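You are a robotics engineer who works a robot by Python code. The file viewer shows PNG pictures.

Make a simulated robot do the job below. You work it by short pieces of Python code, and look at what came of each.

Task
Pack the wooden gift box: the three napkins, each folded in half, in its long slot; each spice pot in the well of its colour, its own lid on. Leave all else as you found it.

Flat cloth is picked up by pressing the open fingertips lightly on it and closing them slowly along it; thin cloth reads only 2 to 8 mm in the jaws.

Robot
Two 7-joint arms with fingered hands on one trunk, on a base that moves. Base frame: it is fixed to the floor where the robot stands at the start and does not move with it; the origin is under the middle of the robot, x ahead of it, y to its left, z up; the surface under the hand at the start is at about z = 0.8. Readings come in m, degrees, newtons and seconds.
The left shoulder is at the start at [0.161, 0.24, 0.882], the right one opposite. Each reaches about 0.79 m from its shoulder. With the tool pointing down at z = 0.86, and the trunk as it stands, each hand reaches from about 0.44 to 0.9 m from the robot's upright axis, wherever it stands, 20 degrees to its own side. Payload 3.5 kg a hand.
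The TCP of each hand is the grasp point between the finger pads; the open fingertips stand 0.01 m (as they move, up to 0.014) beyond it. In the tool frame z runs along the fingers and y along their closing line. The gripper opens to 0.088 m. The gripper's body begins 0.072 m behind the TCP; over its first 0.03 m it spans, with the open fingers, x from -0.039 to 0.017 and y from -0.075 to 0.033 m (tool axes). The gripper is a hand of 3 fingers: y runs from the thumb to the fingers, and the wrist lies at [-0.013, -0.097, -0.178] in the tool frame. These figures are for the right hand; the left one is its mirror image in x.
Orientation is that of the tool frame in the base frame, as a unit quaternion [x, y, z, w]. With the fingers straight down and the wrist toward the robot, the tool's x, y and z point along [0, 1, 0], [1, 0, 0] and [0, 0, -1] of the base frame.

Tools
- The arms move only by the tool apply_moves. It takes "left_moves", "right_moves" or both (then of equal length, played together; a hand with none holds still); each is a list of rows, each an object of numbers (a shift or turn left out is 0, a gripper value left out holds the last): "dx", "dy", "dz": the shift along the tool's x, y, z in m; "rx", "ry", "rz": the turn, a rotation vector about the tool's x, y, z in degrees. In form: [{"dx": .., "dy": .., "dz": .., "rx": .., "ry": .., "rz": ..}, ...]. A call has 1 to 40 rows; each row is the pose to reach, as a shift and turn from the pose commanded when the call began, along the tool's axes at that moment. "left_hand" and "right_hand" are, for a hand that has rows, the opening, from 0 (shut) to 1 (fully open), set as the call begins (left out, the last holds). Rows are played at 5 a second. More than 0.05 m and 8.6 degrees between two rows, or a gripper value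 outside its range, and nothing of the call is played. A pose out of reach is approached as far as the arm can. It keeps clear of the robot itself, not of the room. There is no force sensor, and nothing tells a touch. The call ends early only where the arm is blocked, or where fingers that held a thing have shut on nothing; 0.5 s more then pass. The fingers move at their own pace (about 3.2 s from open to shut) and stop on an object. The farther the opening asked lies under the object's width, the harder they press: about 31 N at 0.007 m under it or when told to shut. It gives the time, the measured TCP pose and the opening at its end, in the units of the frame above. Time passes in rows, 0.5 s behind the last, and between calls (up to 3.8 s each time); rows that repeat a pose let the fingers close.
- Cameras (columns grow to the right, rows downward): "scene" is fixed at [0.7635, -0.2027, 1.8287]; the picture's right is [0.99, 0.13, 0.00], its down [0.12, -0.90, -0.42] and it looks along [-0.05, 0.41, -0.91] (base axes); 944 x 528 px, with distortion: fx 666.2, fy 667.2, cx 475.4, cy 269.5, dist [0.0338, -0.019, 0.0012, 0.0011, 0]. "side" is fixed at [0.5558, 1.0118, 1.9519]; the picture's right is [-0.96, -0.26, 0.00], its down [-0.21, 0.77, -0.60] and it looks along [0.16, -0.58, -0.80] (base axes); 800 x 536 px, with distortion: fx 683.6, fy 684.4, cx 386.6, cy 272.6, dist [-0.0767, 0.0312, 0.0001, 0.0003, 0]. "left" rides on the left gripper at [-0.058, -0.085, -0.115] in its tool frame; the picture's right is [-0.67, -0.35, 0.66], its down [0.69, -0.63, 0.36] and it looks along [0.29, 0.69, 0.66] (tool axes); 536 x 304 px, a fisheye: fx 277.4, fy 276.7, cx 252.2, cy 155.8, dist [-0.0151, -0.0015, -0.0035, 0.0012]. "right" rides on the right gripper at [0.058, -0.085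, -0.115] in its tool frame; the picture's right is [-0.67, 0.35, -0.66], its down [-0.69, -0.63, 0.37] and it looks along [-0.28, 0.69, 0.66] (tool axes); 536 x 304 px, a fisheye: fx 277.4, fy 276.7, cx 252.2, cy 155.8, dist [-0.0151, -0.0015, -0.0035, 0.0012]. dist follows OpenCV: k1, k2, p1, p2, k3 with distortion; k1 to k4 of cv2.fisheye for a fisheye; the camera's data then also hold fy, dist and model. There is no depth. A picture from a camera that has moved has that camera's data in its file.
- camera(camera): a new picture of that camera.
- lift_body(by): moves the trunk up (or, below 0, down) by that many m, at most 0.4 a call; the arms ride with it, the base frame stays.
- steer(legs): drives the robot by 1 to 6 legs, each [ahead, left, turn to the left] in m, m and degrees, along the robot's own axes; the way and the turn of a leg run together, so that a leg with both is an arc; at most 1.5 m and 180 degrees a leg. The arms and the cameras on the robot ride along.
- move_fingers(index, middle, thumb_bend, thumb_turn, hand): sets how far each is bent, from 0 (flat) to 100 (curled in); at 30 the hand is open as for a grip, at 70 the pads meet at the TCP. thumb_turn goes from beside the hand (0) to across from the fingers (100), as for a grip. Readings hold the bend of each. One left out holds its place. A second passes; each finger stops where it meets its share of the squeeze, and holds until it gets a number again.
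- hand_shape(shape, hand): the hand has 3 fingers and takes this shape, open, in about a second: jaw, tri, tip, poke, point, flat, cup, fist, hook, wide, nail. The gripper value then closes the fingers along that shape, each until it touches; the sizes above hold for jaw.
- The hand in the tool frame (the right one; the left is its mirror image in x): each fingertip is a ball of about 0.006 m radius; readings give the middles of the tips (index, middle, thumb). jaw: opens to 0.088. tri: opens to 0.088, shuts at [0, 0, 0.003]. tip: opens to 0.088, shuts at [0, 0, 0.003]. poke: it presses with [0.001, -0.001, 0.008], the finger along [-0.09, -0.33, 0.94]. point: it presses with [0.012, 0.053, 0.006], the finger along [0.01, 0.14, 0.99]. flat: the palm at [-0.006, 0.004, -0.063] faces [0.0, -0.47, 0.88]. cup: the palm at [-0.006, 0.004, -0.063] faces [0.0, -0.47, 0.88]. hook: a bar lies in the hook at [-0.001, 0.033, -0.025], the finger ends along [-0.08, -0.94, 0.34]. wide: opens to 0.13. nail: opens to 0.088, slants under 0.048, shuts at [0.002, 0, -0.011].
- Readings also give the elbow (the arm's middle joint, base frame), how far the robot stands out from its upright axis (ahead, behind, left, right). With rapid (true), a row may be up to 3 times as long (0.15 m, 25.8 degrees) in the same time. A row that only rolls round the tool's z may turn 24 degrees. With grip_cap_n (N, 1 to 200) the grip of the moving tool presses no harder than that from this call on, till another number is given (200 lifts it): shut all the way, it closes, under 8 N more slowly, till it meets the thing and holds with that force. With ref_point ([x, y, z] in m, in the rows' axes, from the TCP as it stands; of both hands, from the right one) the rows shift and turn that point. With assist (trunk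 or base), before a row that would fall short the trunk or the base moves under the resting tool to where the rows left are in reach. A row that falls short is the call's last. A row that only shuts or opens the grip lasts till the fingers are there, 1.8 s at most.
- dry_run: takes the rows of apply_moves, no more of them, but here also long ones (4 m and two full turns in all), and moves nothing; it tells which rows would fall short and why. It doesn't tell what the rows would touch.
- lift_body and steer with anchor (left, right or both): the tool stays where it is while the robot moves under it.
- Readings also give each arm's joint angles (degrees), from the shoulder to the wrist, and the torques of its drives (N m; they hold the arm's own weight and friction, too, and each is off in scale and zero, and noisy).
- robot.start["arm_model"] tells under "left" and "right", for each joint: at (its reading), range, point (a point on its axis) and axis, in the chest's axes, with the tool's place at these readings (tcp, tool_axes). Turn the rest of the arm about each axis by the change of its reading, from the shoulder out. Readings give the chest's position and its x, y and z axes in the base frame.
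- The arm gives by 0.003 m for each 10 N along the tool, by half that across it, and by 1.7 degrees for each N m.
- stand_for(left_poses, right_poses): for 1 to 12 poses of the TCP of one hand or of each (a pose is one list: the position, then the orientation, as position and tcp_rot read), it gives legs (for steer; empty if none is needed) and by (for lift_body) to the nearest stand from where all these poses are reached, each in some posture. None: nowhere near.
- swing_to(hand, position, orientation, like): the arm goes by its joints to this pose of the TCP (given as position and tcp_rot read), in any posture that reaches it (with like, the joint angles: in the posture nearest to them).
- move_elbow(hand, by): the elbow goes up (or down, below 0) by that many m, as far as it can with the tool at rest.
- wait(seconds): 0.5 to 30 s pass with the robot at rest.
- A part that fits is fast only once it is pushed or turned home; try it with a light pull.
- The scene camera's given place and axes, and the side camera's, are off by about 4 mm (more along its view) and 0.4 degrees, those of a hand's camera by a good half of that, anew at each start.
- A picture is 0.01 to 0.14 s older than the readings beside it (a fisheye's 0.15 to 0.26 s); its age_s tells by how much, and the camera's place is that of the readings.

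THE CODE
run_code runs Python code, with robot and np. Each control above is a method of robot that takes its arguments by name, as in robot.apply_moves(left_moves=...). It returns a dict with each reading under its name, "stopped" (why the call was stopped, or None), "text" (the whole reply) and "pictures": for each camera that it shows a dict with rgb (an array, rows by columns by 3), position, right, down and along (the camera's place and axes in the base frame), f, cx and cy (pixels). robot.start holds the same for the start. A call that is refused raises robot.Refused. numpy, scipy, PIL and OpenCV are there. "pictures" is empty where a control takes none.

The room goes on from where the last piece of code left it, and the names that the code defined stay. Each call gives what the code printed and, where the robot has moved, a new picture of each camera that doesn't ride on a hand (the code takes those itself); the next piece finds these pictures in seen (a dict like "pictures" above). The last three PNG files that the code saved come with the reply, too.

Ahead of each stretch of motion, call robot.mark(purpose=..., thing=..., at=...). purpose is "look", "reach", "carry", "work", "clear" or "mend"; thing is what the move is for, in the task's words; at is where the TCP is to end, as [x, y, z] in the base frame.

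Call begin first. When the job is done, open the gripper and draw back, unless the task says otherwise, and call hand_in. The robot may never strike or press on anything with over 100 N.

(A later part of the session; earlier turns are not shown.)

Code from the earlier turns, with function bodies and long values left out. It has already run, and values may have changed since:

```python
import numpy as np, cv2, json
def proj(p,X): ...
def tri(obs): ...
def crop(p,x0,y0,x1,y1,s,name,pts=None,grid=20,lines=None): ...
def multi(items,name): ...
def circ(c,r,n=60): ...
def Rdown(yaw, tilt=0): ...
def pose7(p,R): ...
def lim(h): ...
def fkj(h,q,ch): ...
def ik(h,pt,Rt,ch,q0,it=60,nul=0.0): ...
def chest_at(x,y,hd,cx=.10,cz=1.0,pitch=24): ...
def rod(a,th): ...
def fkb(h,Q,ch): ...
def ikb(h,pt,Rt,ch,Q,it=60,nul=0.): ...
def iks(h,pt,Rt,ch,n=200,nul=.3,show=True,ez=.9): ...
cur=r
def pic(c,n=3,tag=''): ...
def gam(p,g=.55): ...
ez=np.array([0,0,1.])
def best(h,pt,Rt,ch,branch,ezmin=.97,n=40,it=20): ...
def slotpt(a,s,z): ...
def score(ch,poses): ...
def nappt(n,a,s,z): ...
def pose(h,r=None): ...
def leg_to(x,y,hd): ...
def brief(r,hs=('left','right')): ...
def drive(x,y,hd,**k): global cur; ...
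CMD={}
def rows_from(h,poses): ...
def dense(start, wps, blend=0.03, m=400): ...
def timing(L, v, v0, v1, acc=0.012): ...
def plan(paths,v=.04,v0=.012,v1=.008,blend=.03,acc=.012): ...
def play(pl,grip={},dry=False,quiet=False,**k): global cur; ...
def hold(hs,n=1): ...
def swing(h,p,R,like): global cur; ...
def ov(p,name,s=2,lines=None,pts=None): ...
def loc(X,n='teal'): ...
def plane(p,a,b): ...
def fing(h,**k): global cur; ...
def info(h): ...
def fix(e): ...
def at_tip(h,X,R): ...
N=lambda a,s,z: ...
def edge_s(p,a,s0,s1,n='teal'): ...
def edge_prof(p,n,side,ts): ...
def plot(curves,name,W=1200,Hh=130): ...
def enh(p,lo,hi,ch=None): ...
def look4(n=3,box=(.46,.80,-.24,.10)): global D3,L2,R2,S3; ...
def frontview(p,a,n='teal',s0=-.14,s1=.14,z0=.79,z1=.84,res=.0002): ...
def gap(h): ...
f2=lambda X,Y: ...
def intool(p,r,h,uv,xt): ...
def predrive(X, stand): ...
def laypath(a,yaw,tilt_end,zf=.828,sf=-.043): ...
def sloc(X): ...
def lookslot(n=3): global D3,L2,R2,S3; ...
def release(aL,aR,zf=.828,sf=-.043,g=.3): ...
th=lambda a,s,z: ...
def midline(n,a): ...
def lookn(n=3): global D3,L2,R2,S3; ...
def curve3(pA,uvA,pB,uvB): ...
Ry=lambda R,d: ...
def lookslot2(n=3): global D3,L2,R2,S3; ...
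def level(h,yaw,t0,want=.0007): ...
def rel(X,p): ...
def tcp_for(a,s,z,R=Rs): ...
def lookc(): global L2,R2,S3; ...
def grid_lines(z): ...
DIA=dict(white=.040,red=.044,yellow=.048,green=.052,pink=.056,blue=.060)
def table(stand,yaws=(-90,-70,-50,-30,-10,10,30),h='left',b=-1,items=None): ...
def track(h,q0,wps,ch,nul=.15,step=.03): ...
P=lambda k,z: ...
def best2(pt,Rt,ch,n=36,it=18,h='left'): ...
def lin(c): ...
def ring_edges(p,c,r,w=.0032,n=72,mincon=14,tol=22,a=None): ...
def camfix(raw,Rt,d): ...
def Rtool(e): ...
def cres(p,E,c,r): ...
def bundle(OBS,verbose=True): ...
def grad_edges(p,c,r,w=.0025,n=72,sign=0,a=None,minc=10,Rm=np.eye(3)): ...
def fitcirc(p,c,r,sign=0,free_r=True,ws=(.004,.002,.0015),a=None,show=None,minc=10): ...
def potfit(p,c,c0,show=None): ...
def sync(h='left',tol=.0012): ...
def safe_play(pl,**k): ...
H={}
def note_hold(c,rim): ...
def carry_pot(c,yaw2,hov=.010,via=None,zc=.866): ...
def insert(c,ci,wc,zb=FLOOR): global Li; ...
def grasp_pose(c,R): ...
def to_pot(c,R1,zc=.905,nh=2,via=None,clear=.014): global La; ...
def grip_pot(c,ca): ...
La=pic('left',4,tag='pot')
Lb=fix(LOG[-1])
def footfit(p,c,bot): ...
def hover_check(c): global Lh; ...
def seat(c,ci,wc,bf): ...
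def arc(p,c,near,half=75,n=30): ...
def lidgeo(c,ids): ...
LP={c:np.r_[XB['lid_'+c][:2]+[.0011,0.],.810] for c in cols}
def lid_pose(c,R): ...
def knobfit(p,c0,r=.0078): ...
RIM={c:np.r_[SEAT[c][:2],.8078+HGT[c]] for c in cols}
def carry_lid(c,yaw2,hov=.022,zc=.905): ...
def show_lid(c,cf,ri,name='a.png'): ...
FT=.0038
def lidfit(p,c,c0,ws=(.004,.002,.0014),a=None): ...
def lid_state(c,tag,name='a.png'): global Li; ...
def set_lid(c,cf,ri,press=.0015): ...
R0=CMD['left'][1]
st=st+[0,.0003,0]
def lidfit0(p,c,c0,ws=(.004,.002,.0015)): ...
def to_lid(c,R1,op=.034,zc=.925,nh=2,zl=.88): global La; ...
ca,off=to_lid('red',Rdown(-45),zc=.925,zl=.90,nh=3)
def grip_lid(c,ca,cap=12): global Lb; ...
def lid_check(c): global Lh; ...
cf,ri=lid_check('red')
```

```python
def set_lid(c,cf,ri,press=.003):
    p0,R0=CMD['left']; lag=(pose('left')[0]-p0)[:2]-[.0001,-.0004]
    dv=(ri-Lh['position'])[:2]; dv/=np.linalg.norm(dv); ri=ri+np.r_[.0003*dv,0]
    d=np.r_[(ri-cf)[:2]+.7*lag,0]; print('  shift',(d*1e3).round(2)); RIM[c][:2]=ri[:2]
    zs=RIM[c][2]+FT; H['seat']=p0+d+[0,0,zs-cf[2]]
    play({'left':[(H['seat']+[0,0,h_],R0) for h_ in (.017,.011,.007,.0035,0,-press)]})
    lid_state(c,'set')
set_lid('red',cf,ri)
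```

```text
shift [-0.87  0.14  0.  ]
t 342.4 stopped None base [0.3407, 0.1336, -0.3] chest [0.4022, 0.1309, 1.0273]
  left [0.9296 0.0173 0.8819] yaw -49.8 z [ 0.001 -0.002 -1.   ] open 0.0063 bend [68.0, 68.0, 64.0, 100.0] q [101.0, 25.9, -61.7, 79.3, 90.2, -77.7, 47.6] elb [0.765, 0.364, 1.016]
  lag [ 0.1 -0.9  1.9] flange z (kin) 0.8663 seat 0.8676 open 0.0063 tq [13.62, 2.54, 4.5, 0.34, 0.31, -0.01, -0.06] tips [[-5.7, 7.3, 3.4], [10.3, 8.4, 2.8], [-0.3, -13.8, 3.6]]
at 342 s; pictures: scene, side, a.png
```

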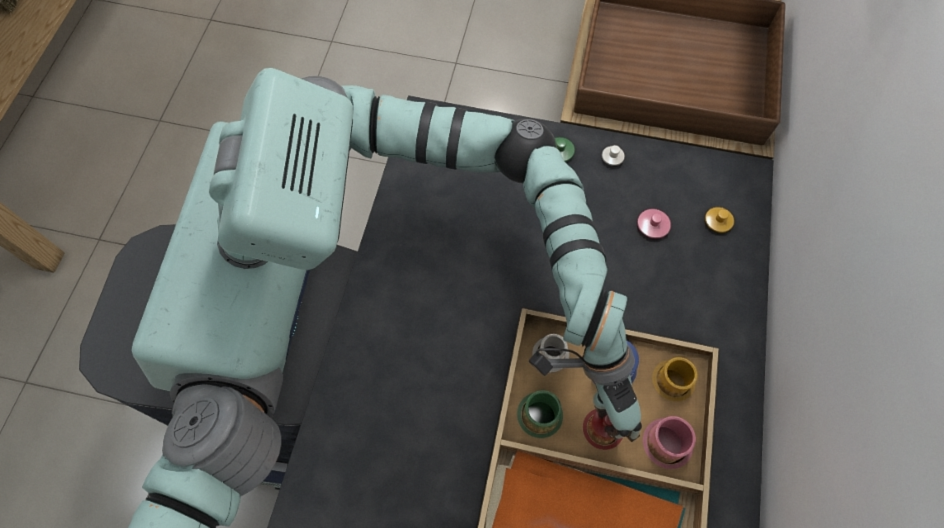

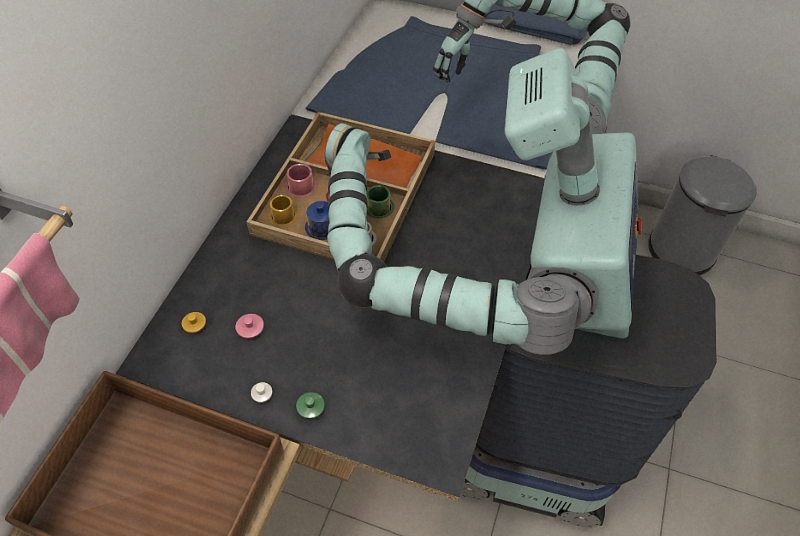

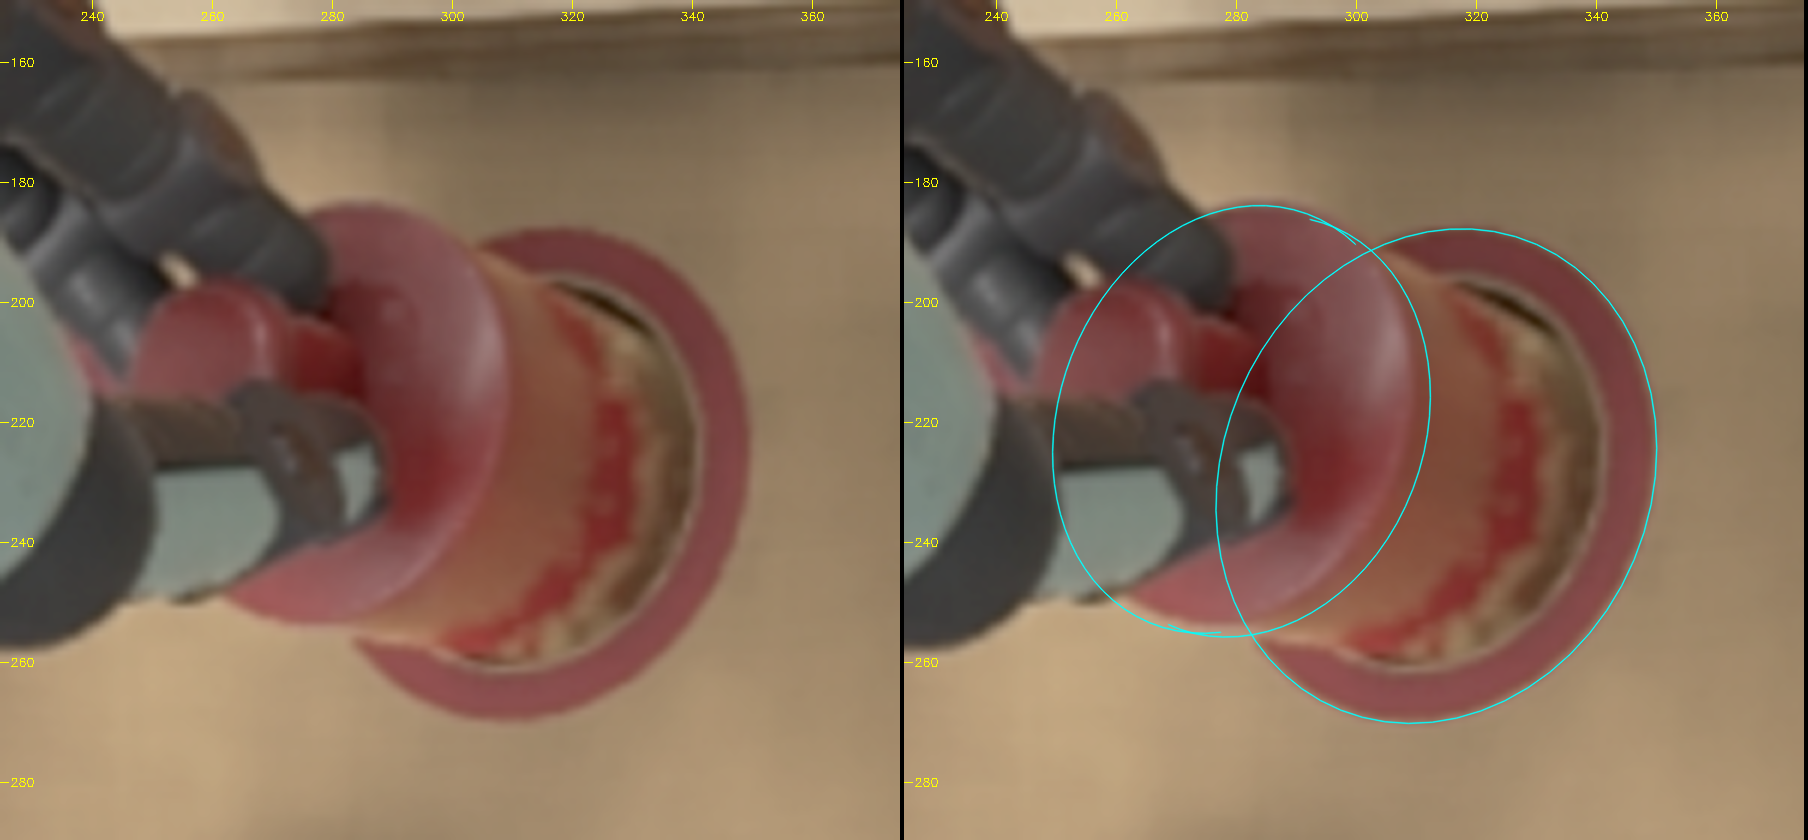

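```python
KT=np.array([.0019,0.,.003])
def next_lid(c,y1,y2,zc=.932,zl=.905,zf=.924):
    p0,R0=CMD['left']; R1=Rdown(y1); g=lid_pose(c,R1)
    robot.mark(purpose='reach',thing=c+' lid',at=g.tolist())
    CMD['left']=(p0+[0,0,.0015],R0)
    pl=plan({'left':[(np.r_[p0[:2],zc],R0,.018),(np.r_[g[:2],zl],R1,.03),(g,R1)]},v=.04,v0=.005,v1=.003,acc=.012)
    pl['left']=[CMD['left']]*3+pl['left']; CMD['left']=(p0,R0)
    safe_play(pl,grip={'left':.034/.088})
    global La
    La=pic('left',4,tag='lid'); ca,_,n_,e_,E=lidfit0(La,c,LP[c]); p,R=pose('left'); off=R.T@(np.r_[ca[:2],.8222]-p)
    print('  off',((p-g)*1e3).round(1),'lid',ca.round(4),n_,e_,'knob in tool',(off*1e3).round(1))
    crop(gam(La,.7),200,130,350,280,5,'b.png',pts=E,lines=[proj(La,circ(np.r_[ca[:2],.8292],.008))])
    assert n_>=22 and abs(off[0]-KT[0])<.0018 and abs(off[1])<.0025, 'not centred'
    grip_lid(c,ca)
    carry_lid(c,y2,zc=zf)
    return lid_check(c)
cf,ri=next_lid('pink',-35,-38)
```

```text
t 346.8 stopped None base [0.3407, 0.1336, -0.3] chest [0.4025, 0.1322, 1.0272]
  left [1.0028 0.3841 0.8253] yaw -35.1 z [-0.001  0.002 -1.   ] open 0.0314 bend [54.0, 54.0, 56.0, 100.0] q [74.0, 65.1, -46.6, 84.1, 101.1, -69.1, 16.2] elb [0.672, 0.58, 0.982]
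  off [0.4 0.2 0.1] lid [1.0031 0.3852 0.81  ] 51 0.22 knob in tool [ 1.1 -0.3  3.1]
  open 0.0066 [67.0, 66.0, 66.0, 100.0] moved [1.  0.8 0. ] 48 0.19
t 353.7 stopped None base [0.3407, 0.1336, -0.3] chest [0.4023, 0.1307, 1.0281]
  left [1.024  0.0103 0.9116] yaw -38.0 z [ 0.003  0.004 -1.   ] open 0.0073 bend [68.0, 67.0, 65.0, 100.0] q [110.1, 13.4, -60.0, 43.0, 92.3, -75.2, 36.3] elb [0.754, 0.287, 1.049]
  lid vs expected [1.01 0.33 0.  ] 56 0.26 | rim vs stored [0.2  0.02 0.  ] 17 0.32
  lid-rim [ 0.72 -0.01] lag [-0.1 -0.8  0.7] tilt [-0.2 -0.1]
at 354 s; pictures: scene, side, b.png, a.png
```

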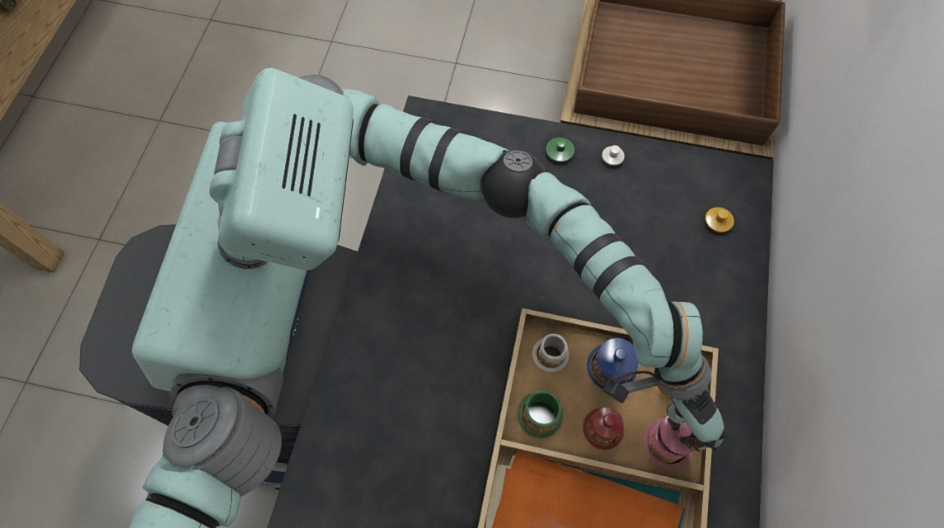

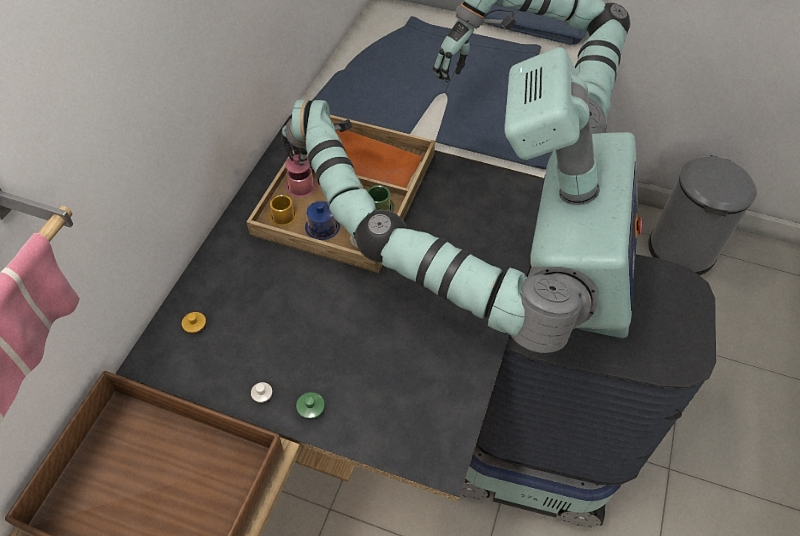

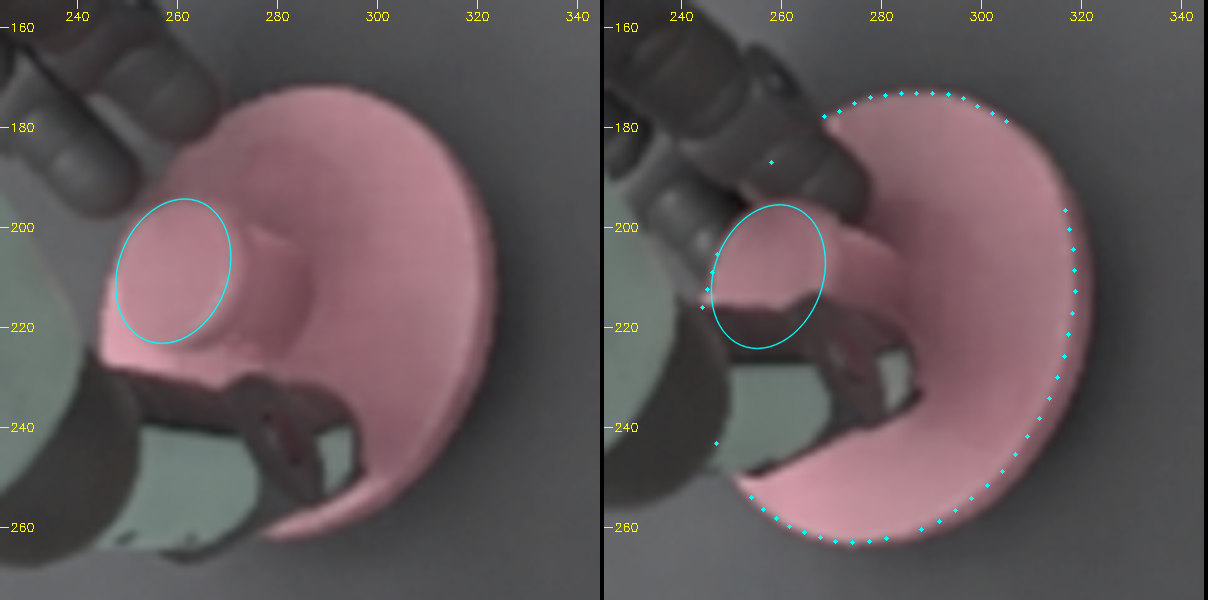

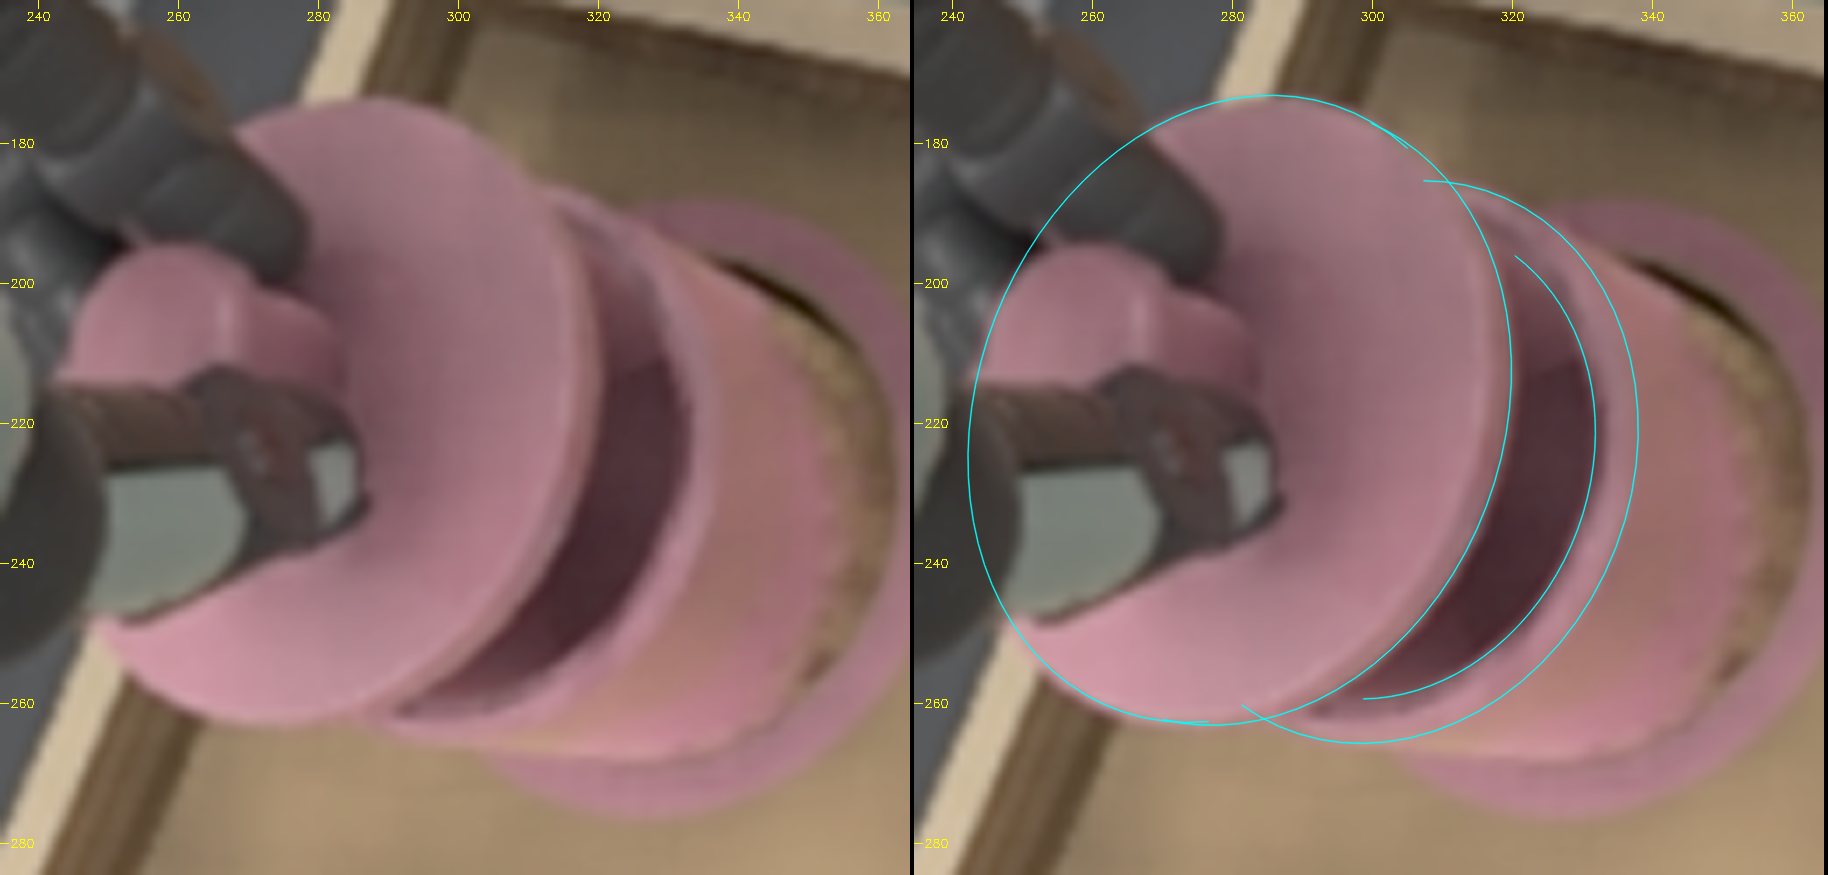

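```python
set_lid('pink',cf,ri)
```

```text
shift [-0.59 -0.31  0.  ]
t 355.1 stopped None base [0.3407, 0.1336, -0.3] chest [0.4019, 0.1308, 1.0281]
  left [1.0233 0.011  0.8872] yaw -38.0 z [ 0.002  0.001 -1.   ] open 0.0073 bend [68.0, 66.0, 65.0, 100.0] q [107.5, 13.4, -60.8, 44.7, 89.9, -72.9, 36.6] elb [0.756, 0.291, 1.034]
  lag [-0.3  0.2  2. ] flange z (kin) 0.8719 seat 0.8736 open 0.0073 tq [14.52, 3.24, 3.27, 0.58, 0.3, 0.04, -0.08] tips [[-5.4, 7.9, 4.2], [9.0, 9.6, 2.3], [0.2, -12.3, 1.6]]
at 355 s; pictures: scene, side, a.png
```

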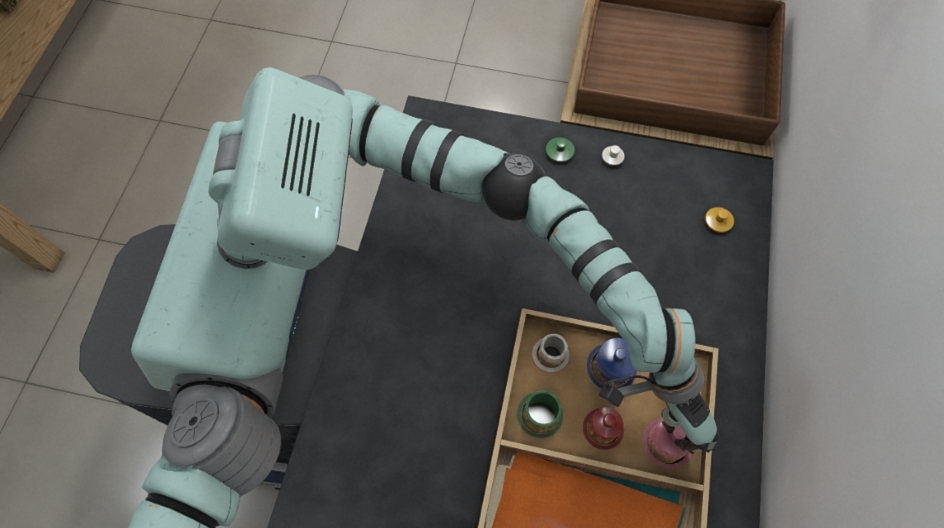

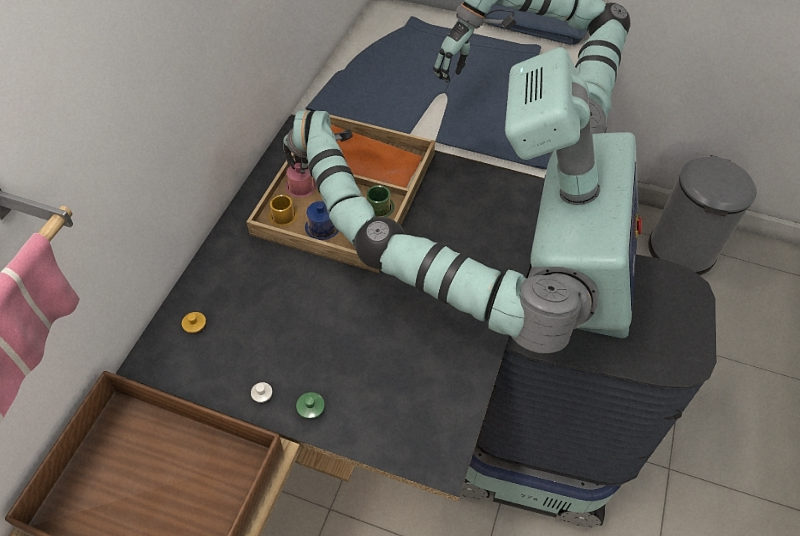

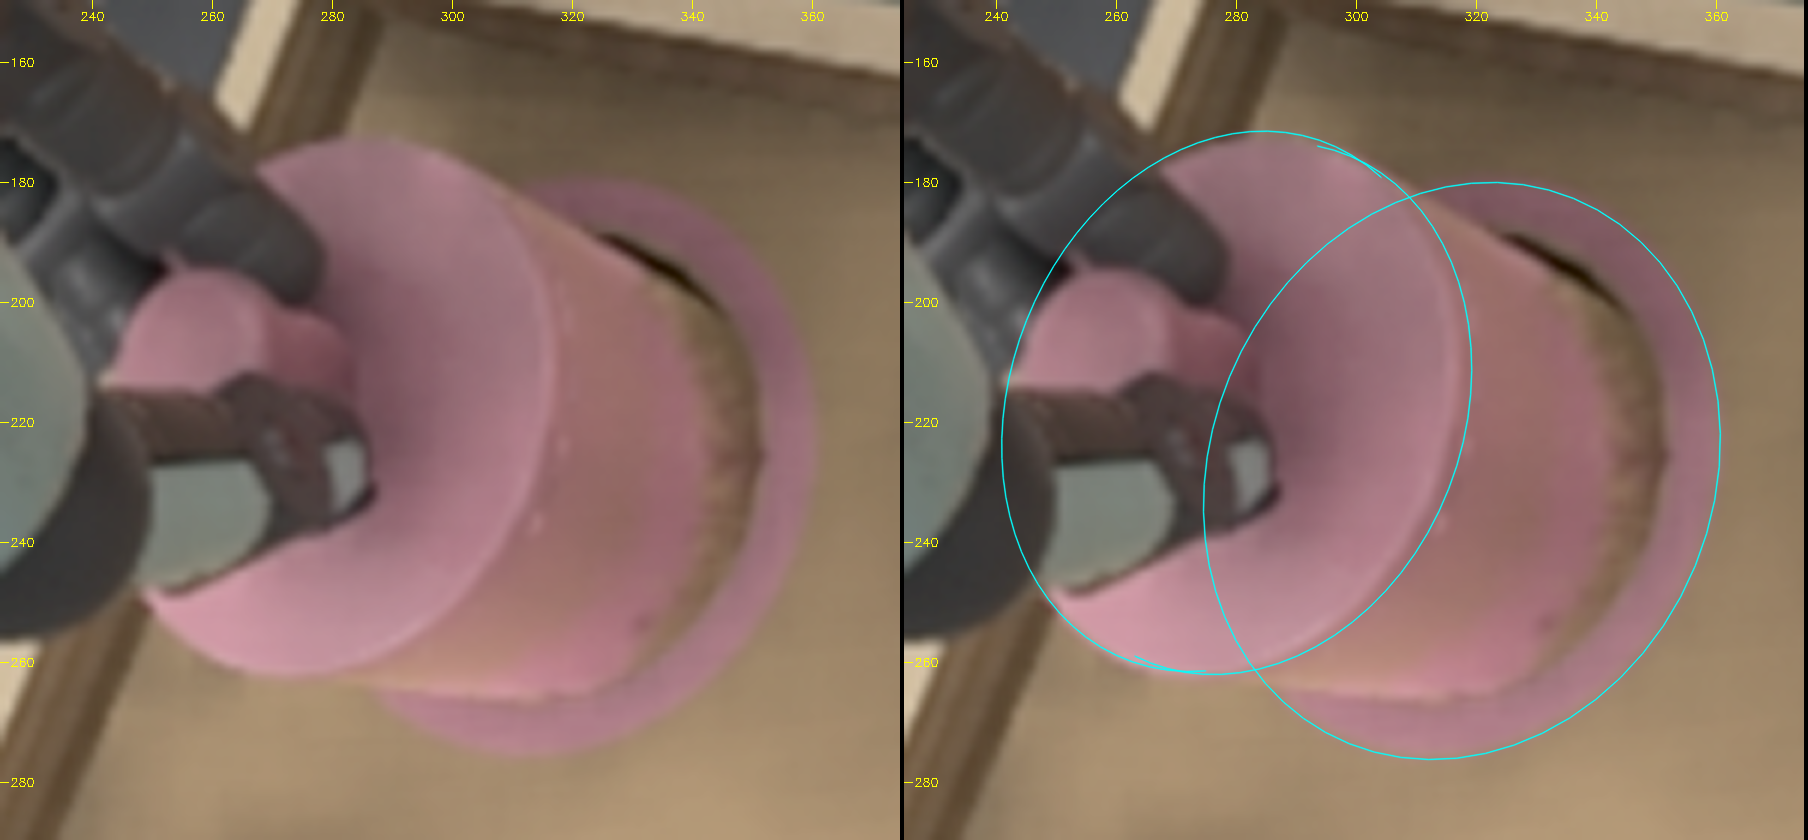

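```python
cf,ri=next_lid('yellow',-12,-32,zc=.925,zl=.885,zf=.90)
```

```text
t 360.2 stopped None base [0.3407, 0.1336, -0.3] chest [0.4023, 0.132, 1.0284]
  left [1.114  0.4064 0.8251] yaw -12.2 z [ 0.003 -0.    -1.   ] open 0.0314 bend [54.0, 54.0, 56.0, 100.0] q [88.6, 48.1, -54.5, 47.1, 91.9, -65.6, 22.5] elb [0.735, 0.492, 0.997]
  off [ 0.  -0.  -0.1] lid [1.1147 0.407  0.81  ] 41 0.24 knob in tool [0.7 0.5 2.9]
  open 0.0089 [66.0, 65.0, 66.0, 100.0] moved [-0.1  0.3  0. ] 28 0.61
t 365.5 stopped None base [0.3407, 0.1336, -0.4] chest [0.4028, 0.1312, 1.0276]
  left [1.0332 0.1051 0.907 ] yaw -32.1 z [ 0.002  0.001 -1.   ] open 0.0089 bend [67.0, 65.0, 67.0, 100.0] q [103.1, 29.5, -59.1, 62.7, 90.7, -79.4, 45.9] elb [0.765, 0.379, 1.034]
  lid vs expected [ 1.87 -0.07  0.  ] 58 0.3 | rim vs stored [-0.49 -0.5   0.  ] 26 0.22
  lid-rim [ 1.9  -0.26] lag [-0.5 -1.2  0.5] tilt [-0.06 -0.16]
at 365 s; pictures: scene, side, b.png, a.png
```

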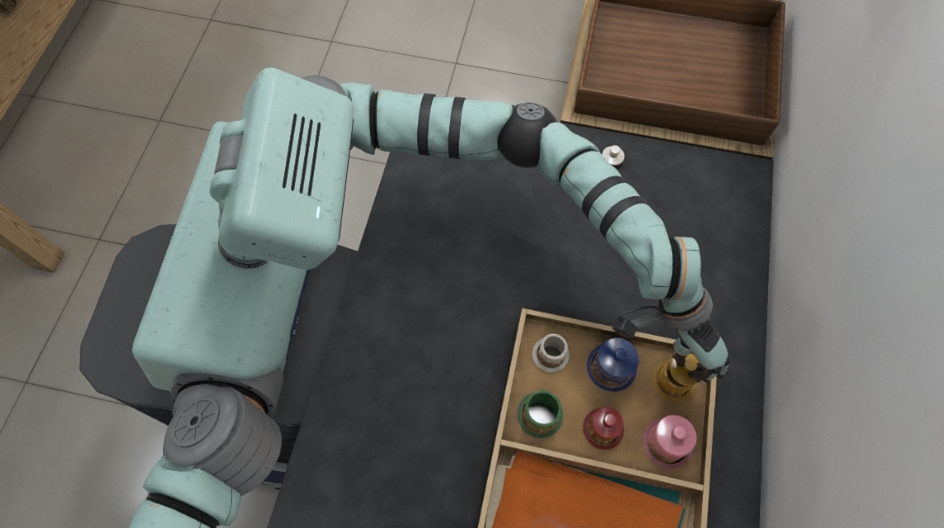

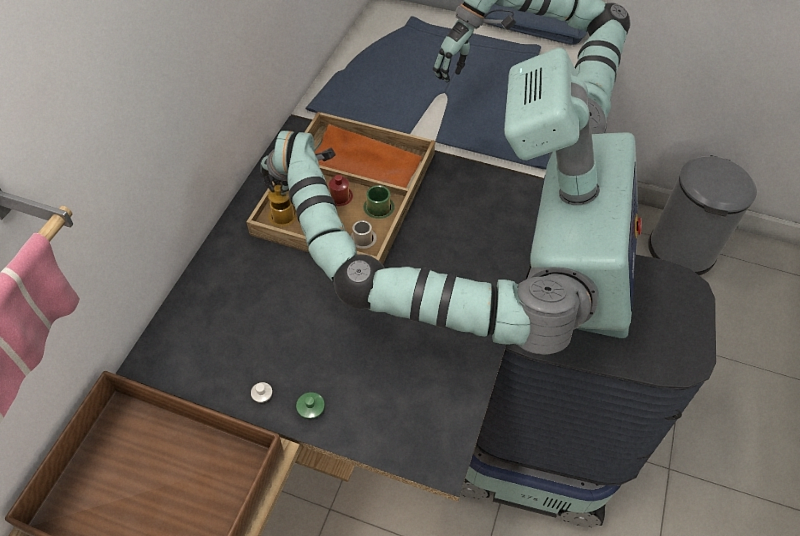

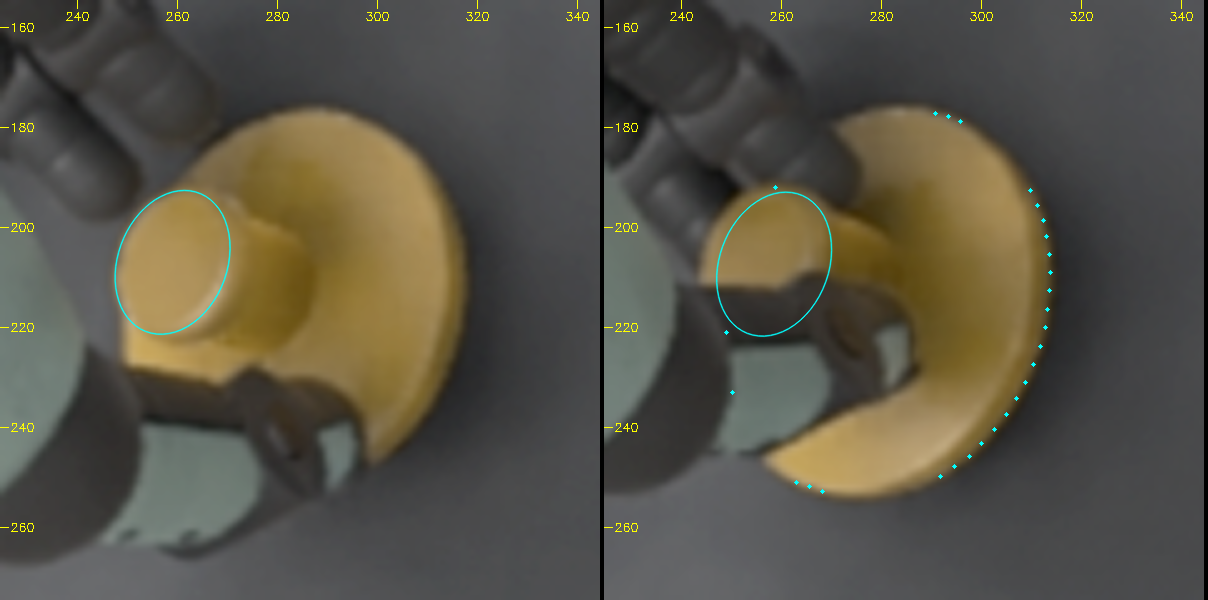

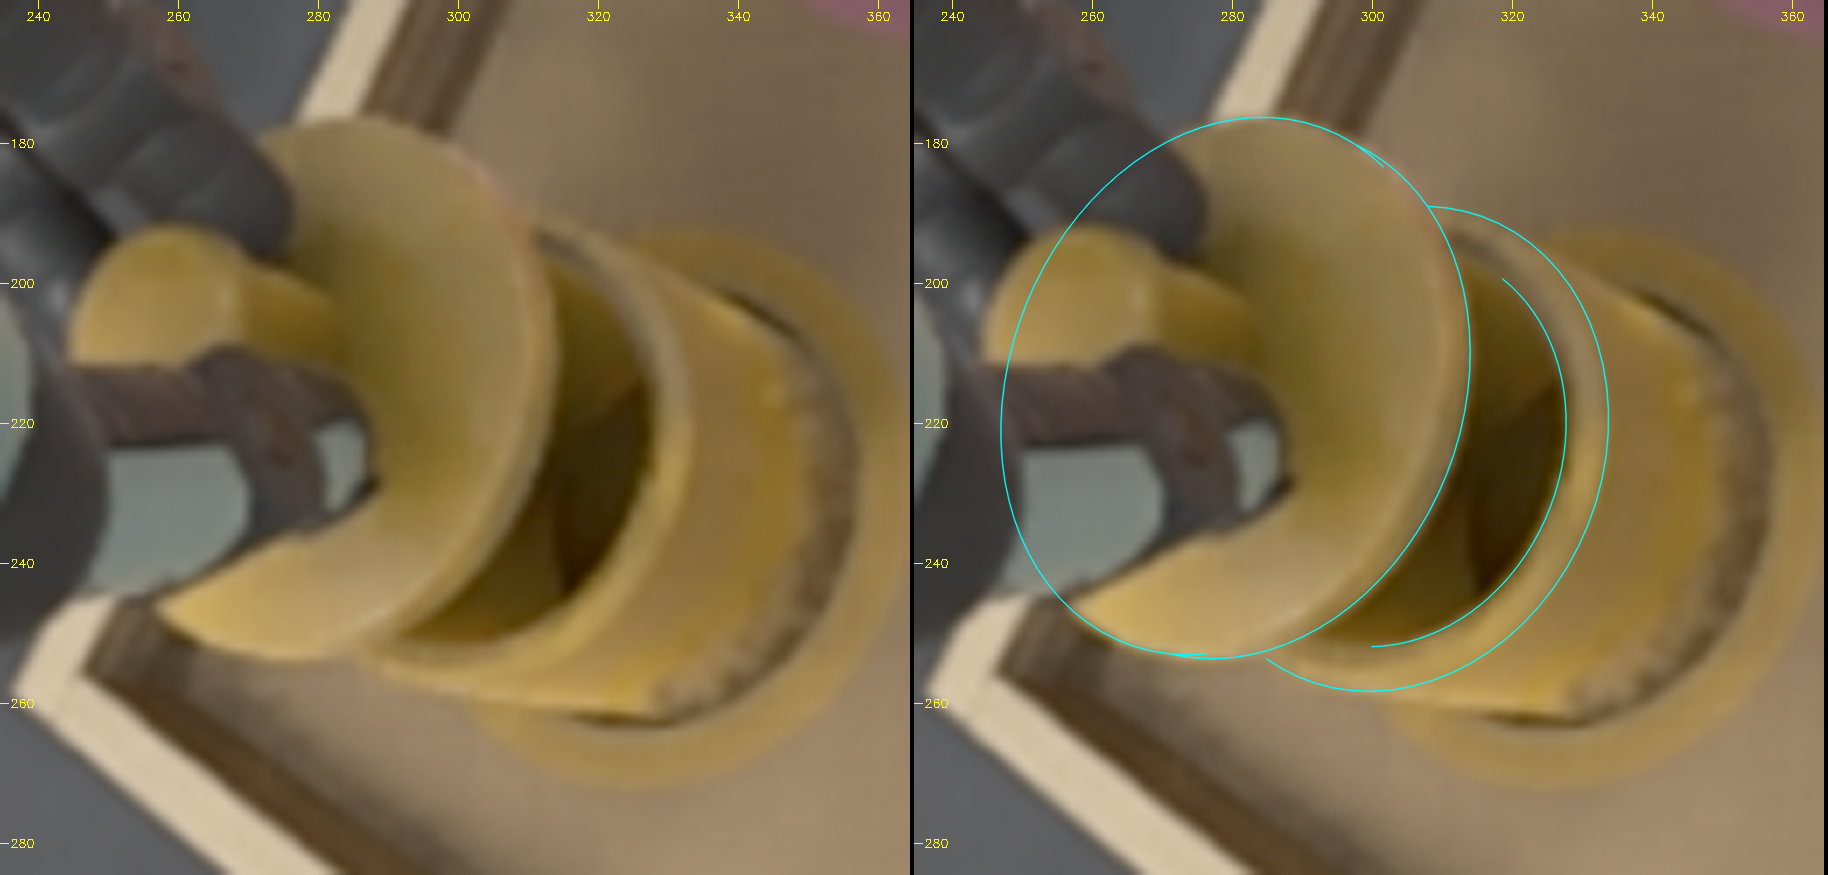

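```python
set_lid('yellow',cf,ri)
```

```text
shift [-2.01 -0.31  0.  ]
t 367.2 stopped None base [0.3407, 0.1336, -0.3] chest [0.4018, 0.1312, 1.0281]
  left [1.031  0.105  0.8829] yaw -32.1 z [ 0.002  0.001 -1.   ] open 0.0089 bend [66.0, 65.0, 67.0, 100.0] q [101.2, 29.8, -61.5, 64.1, 88.8, -75.9, 46.2] elb [0.764, 0.383, 1.024]
  lag [-0.7 -1.   1.9] flange z (kin) 0.868 seat 0.8696 open 0.0089 tq [14.98, 3.16, 4.28, 0.29, 0.2, -0.03, -0.05] tips [[-5.0, 9.9, 3.4], [10.4, 11.6, 2.6], [0.2, -11.1, 2.3]]
at 367 s; pictures: scene, side, a.png
```

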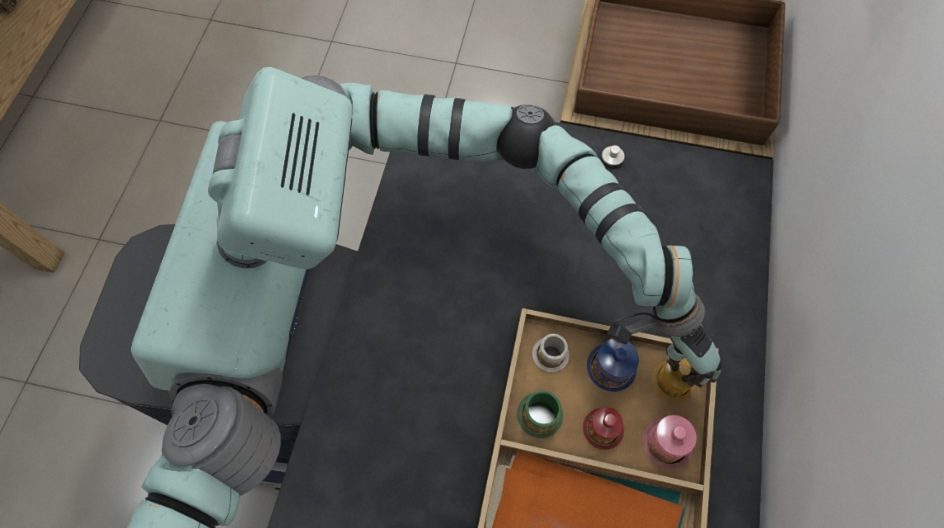

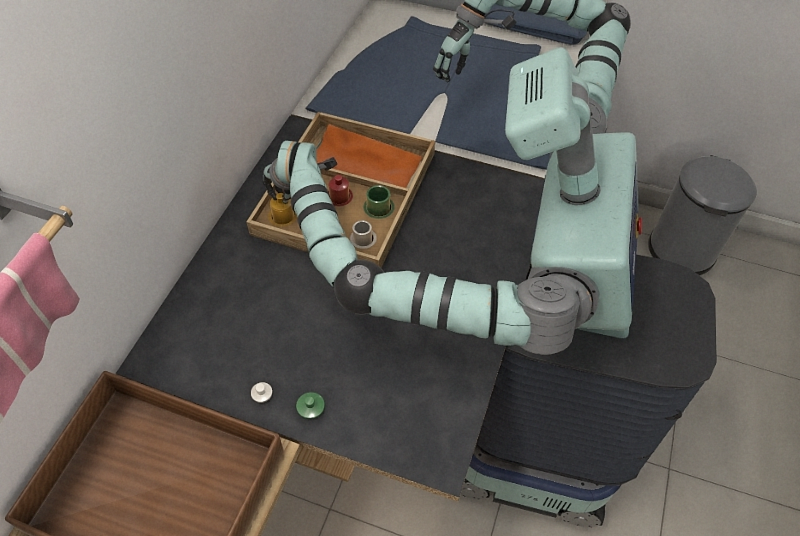

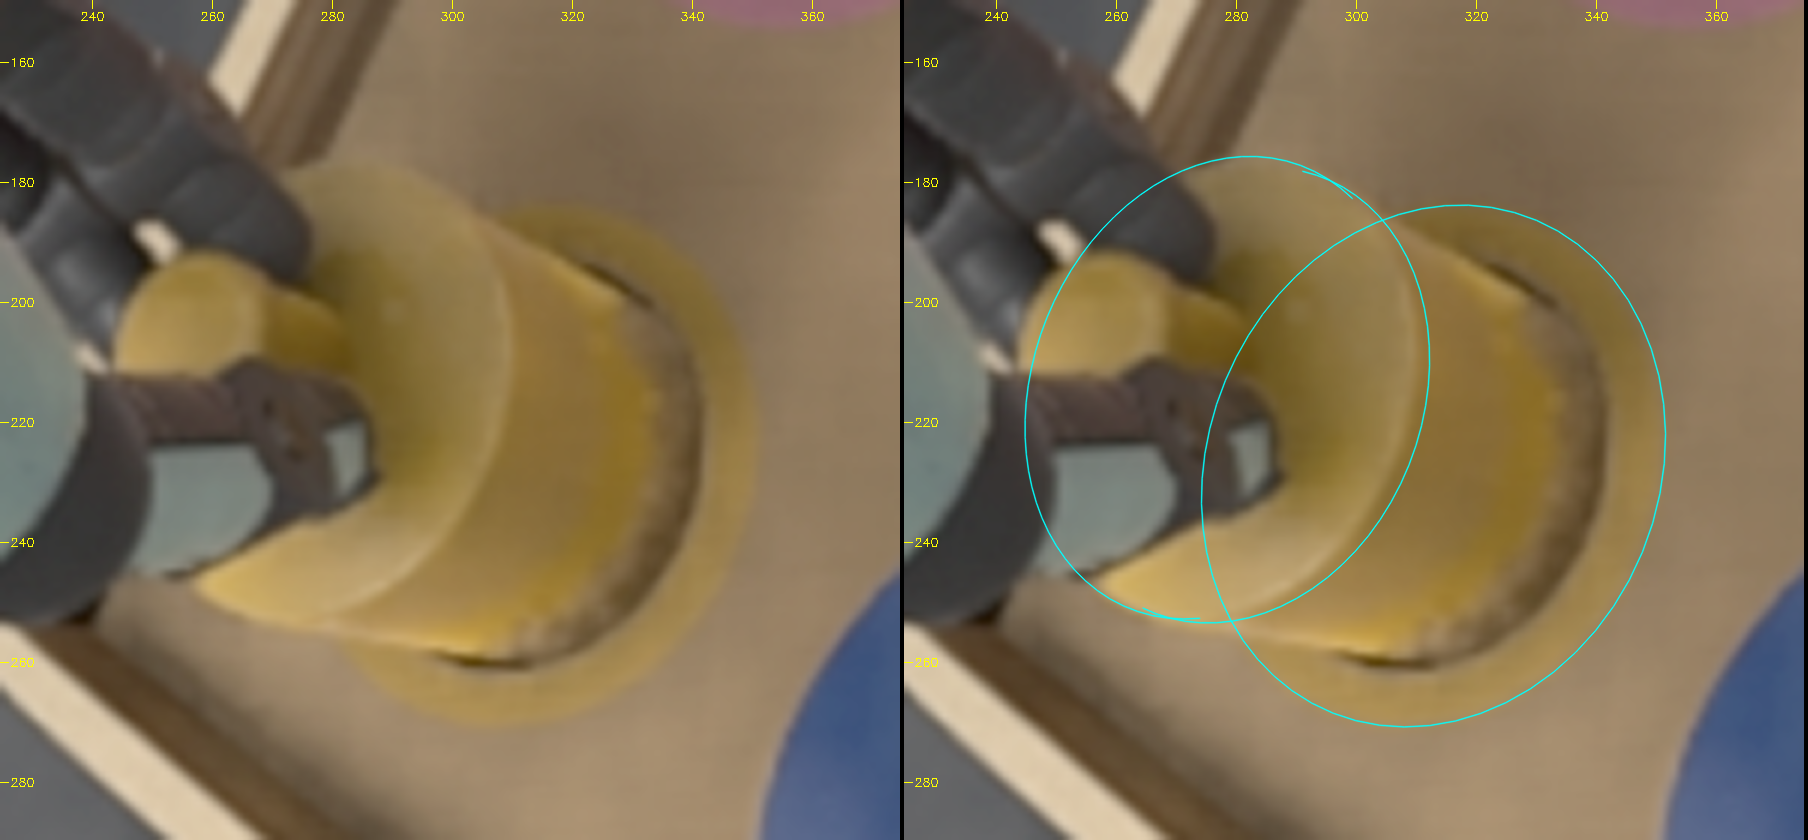

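```python
S3=pic('scene',4);D3=pic('side',4)
for n,o in {'near top':[(S3,(577,91)),(D3,(281,435))],'far top':[(S3,(779,123)),(D3,(106,373))]}.items():
    X,e=tri(o); print(n,X.round(3),np.round(e,4))
multi([(S3,550,60,640,170,5),(D3,240,380,340,480,5)],'a.png')
p0,R0=CMD['left']
for c,ys in (('green',(-60,-30,0,25)),('white',(-20,0,20))):
  for y in ys:
    R1=Rdown(y); g=lid_pose(c,R1)
    pl=plan({'left':[(np.r_[p0[:2],.925],R0,.018),(np.r_[g[:2],.885],R1,.03),(g,R1)]},v=.04,v0=.005,v1=.003,acc=.012)
    print(c,y,robot.dry_run(left_moves=rows_from('left',pl['left']))['text'].split('\n')[0][:200])
```

```text
near top [0.847 0.606 0.864] [0.0003 0.0003]
far top [1.198 0.581 0.864] [0.0027 0.0027]
green -60 every row is in reach
green -30 every row is in reach
green 0 every row is in reach
green 25 every row is in reach
white -20 every row is in reach
white 0 every row is in reach
white 20 every row is in reach
at 367 s; pictures: scene, side, a.png
```

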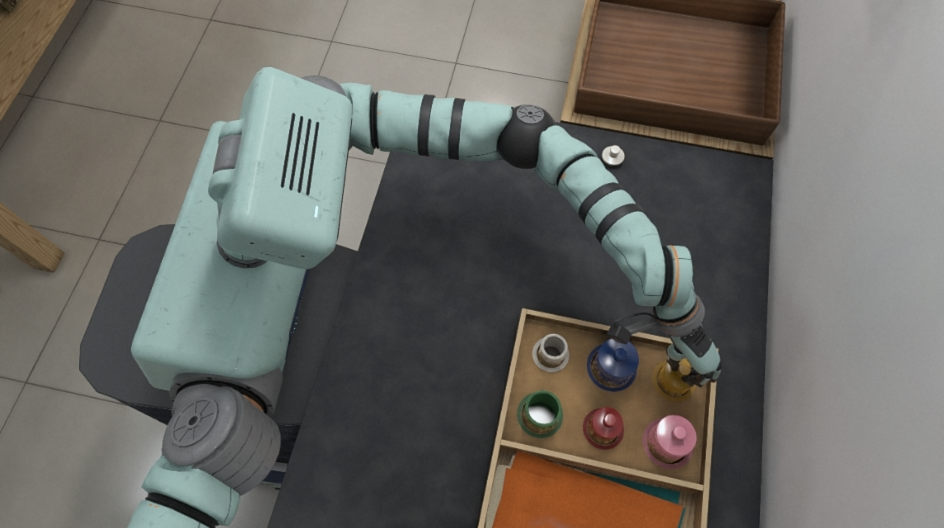

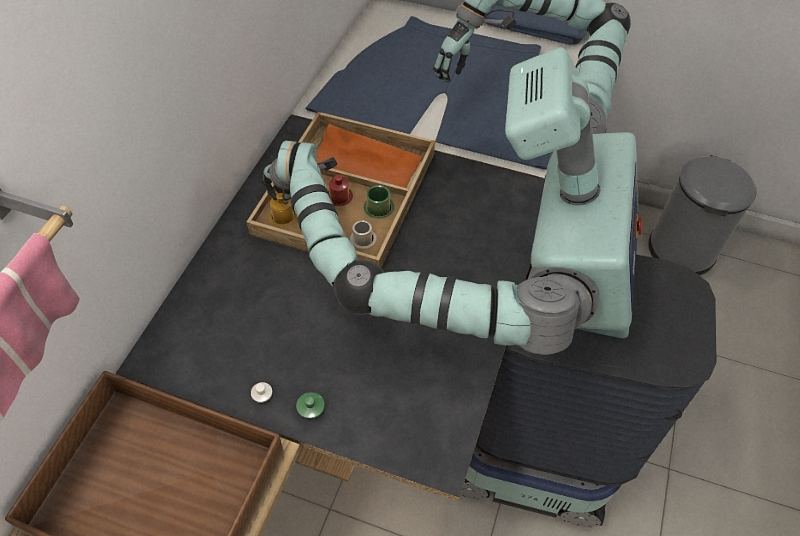

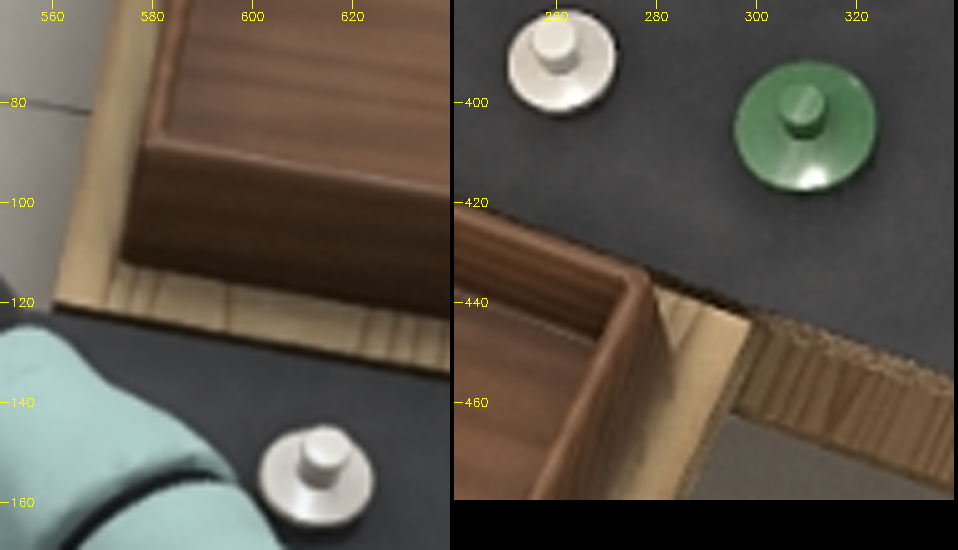

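```python
G=lid_pose('green',Rdown(-70)); Wl=lid_pose('white',Rdown(-45))
wps=[(np.r_[p0[:2],.925],R0),(G+[0,0,.06],Rdown(-70)),(G,Rdown(-70)),(G+[0,0,.09],Rdown(-70)),(np.r_[RIM['green'][:2],.925],Rdown(-60)),(np.r_[RIM['green'][:2],.885],Rdown(-60)),(np.r_[RIM['green'][:2],.925],Rdown(-60)),(Wl+[0,0,.06],Rdown(-45)),(Wl,Rdown(-45)),(Wl+[0,0,.08],Rdown(-45)),(np.r_[RIM['white'][:2],.915],Rdown(-55)),(np.r_[RIM['white'][:2],.88],Rdown(-55))]
r=robot.dry_run(left_moves=rows_from('left',wps)); print(r['text'])
assert 'every row' in r['text']
cf,ri=next_lid('green',-70,-60,zc=.925,zl=.89,zf=.906)
```

```text
every row is in reach
left fingertips at the last pose, as now bent (base frame): [[0.848, 0.112, 0.877], [0.861, 0.12, 0.877], [0.84, 0.132, 0.877]]
t 372.1 stopped None base [0.3407, 0.1336, -0.3] chest [0.4019, 0.1327, 1.0269]
  left [0.8293 0.5152 0.8252] yaw -69.7 z [ 0.004  0.001 -1.   ] open 0.0327 bend [55.0, 55.0, 56.0, 100.0] q [39.6, 97.9, -29.9, 98.8, 149.4, -70.6, -45.9] elb [0.525, 0.663, 1.0529]
  off [-0.5 -0.1  0. ] lid [0.8315 0.5152 0.81  ] 30 0.41 knob in tool [2.1 0.8 3. ]
  open 0.0122 [69.0, 66.0, 63.0, 100.0] moved [ 1.4 -0.1  0. ] 38 0.27
Traceback (most recent call last):
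  File "code211", line 5, in <module>
    cf,ri=next_lid('green',-70,-60,zc=.925,zl=.89,zf=.906)
          ~~~~~~~~^^^^^^^^^^^^^^^^^^^^^^^^^^^^^^^^^^^^^^^^
  File "code206", line 14, in next_lid
    grip_lid(c,ca)
    ~~~~~~~~^^^^^^
  File "code204", line 9, in grip_lid
    assert .004<cur['left_opening']<.012 and np.linalg.norm(cb-ca)<.003
           ^^^^^^^^^^^^^^^^^^^^^^^^^^^^^^^^^^^^^^^^^^^^^^^^^^^^^^^^^^^^
AssertionError
at 374 s; pictures: scene, side, b.png
```

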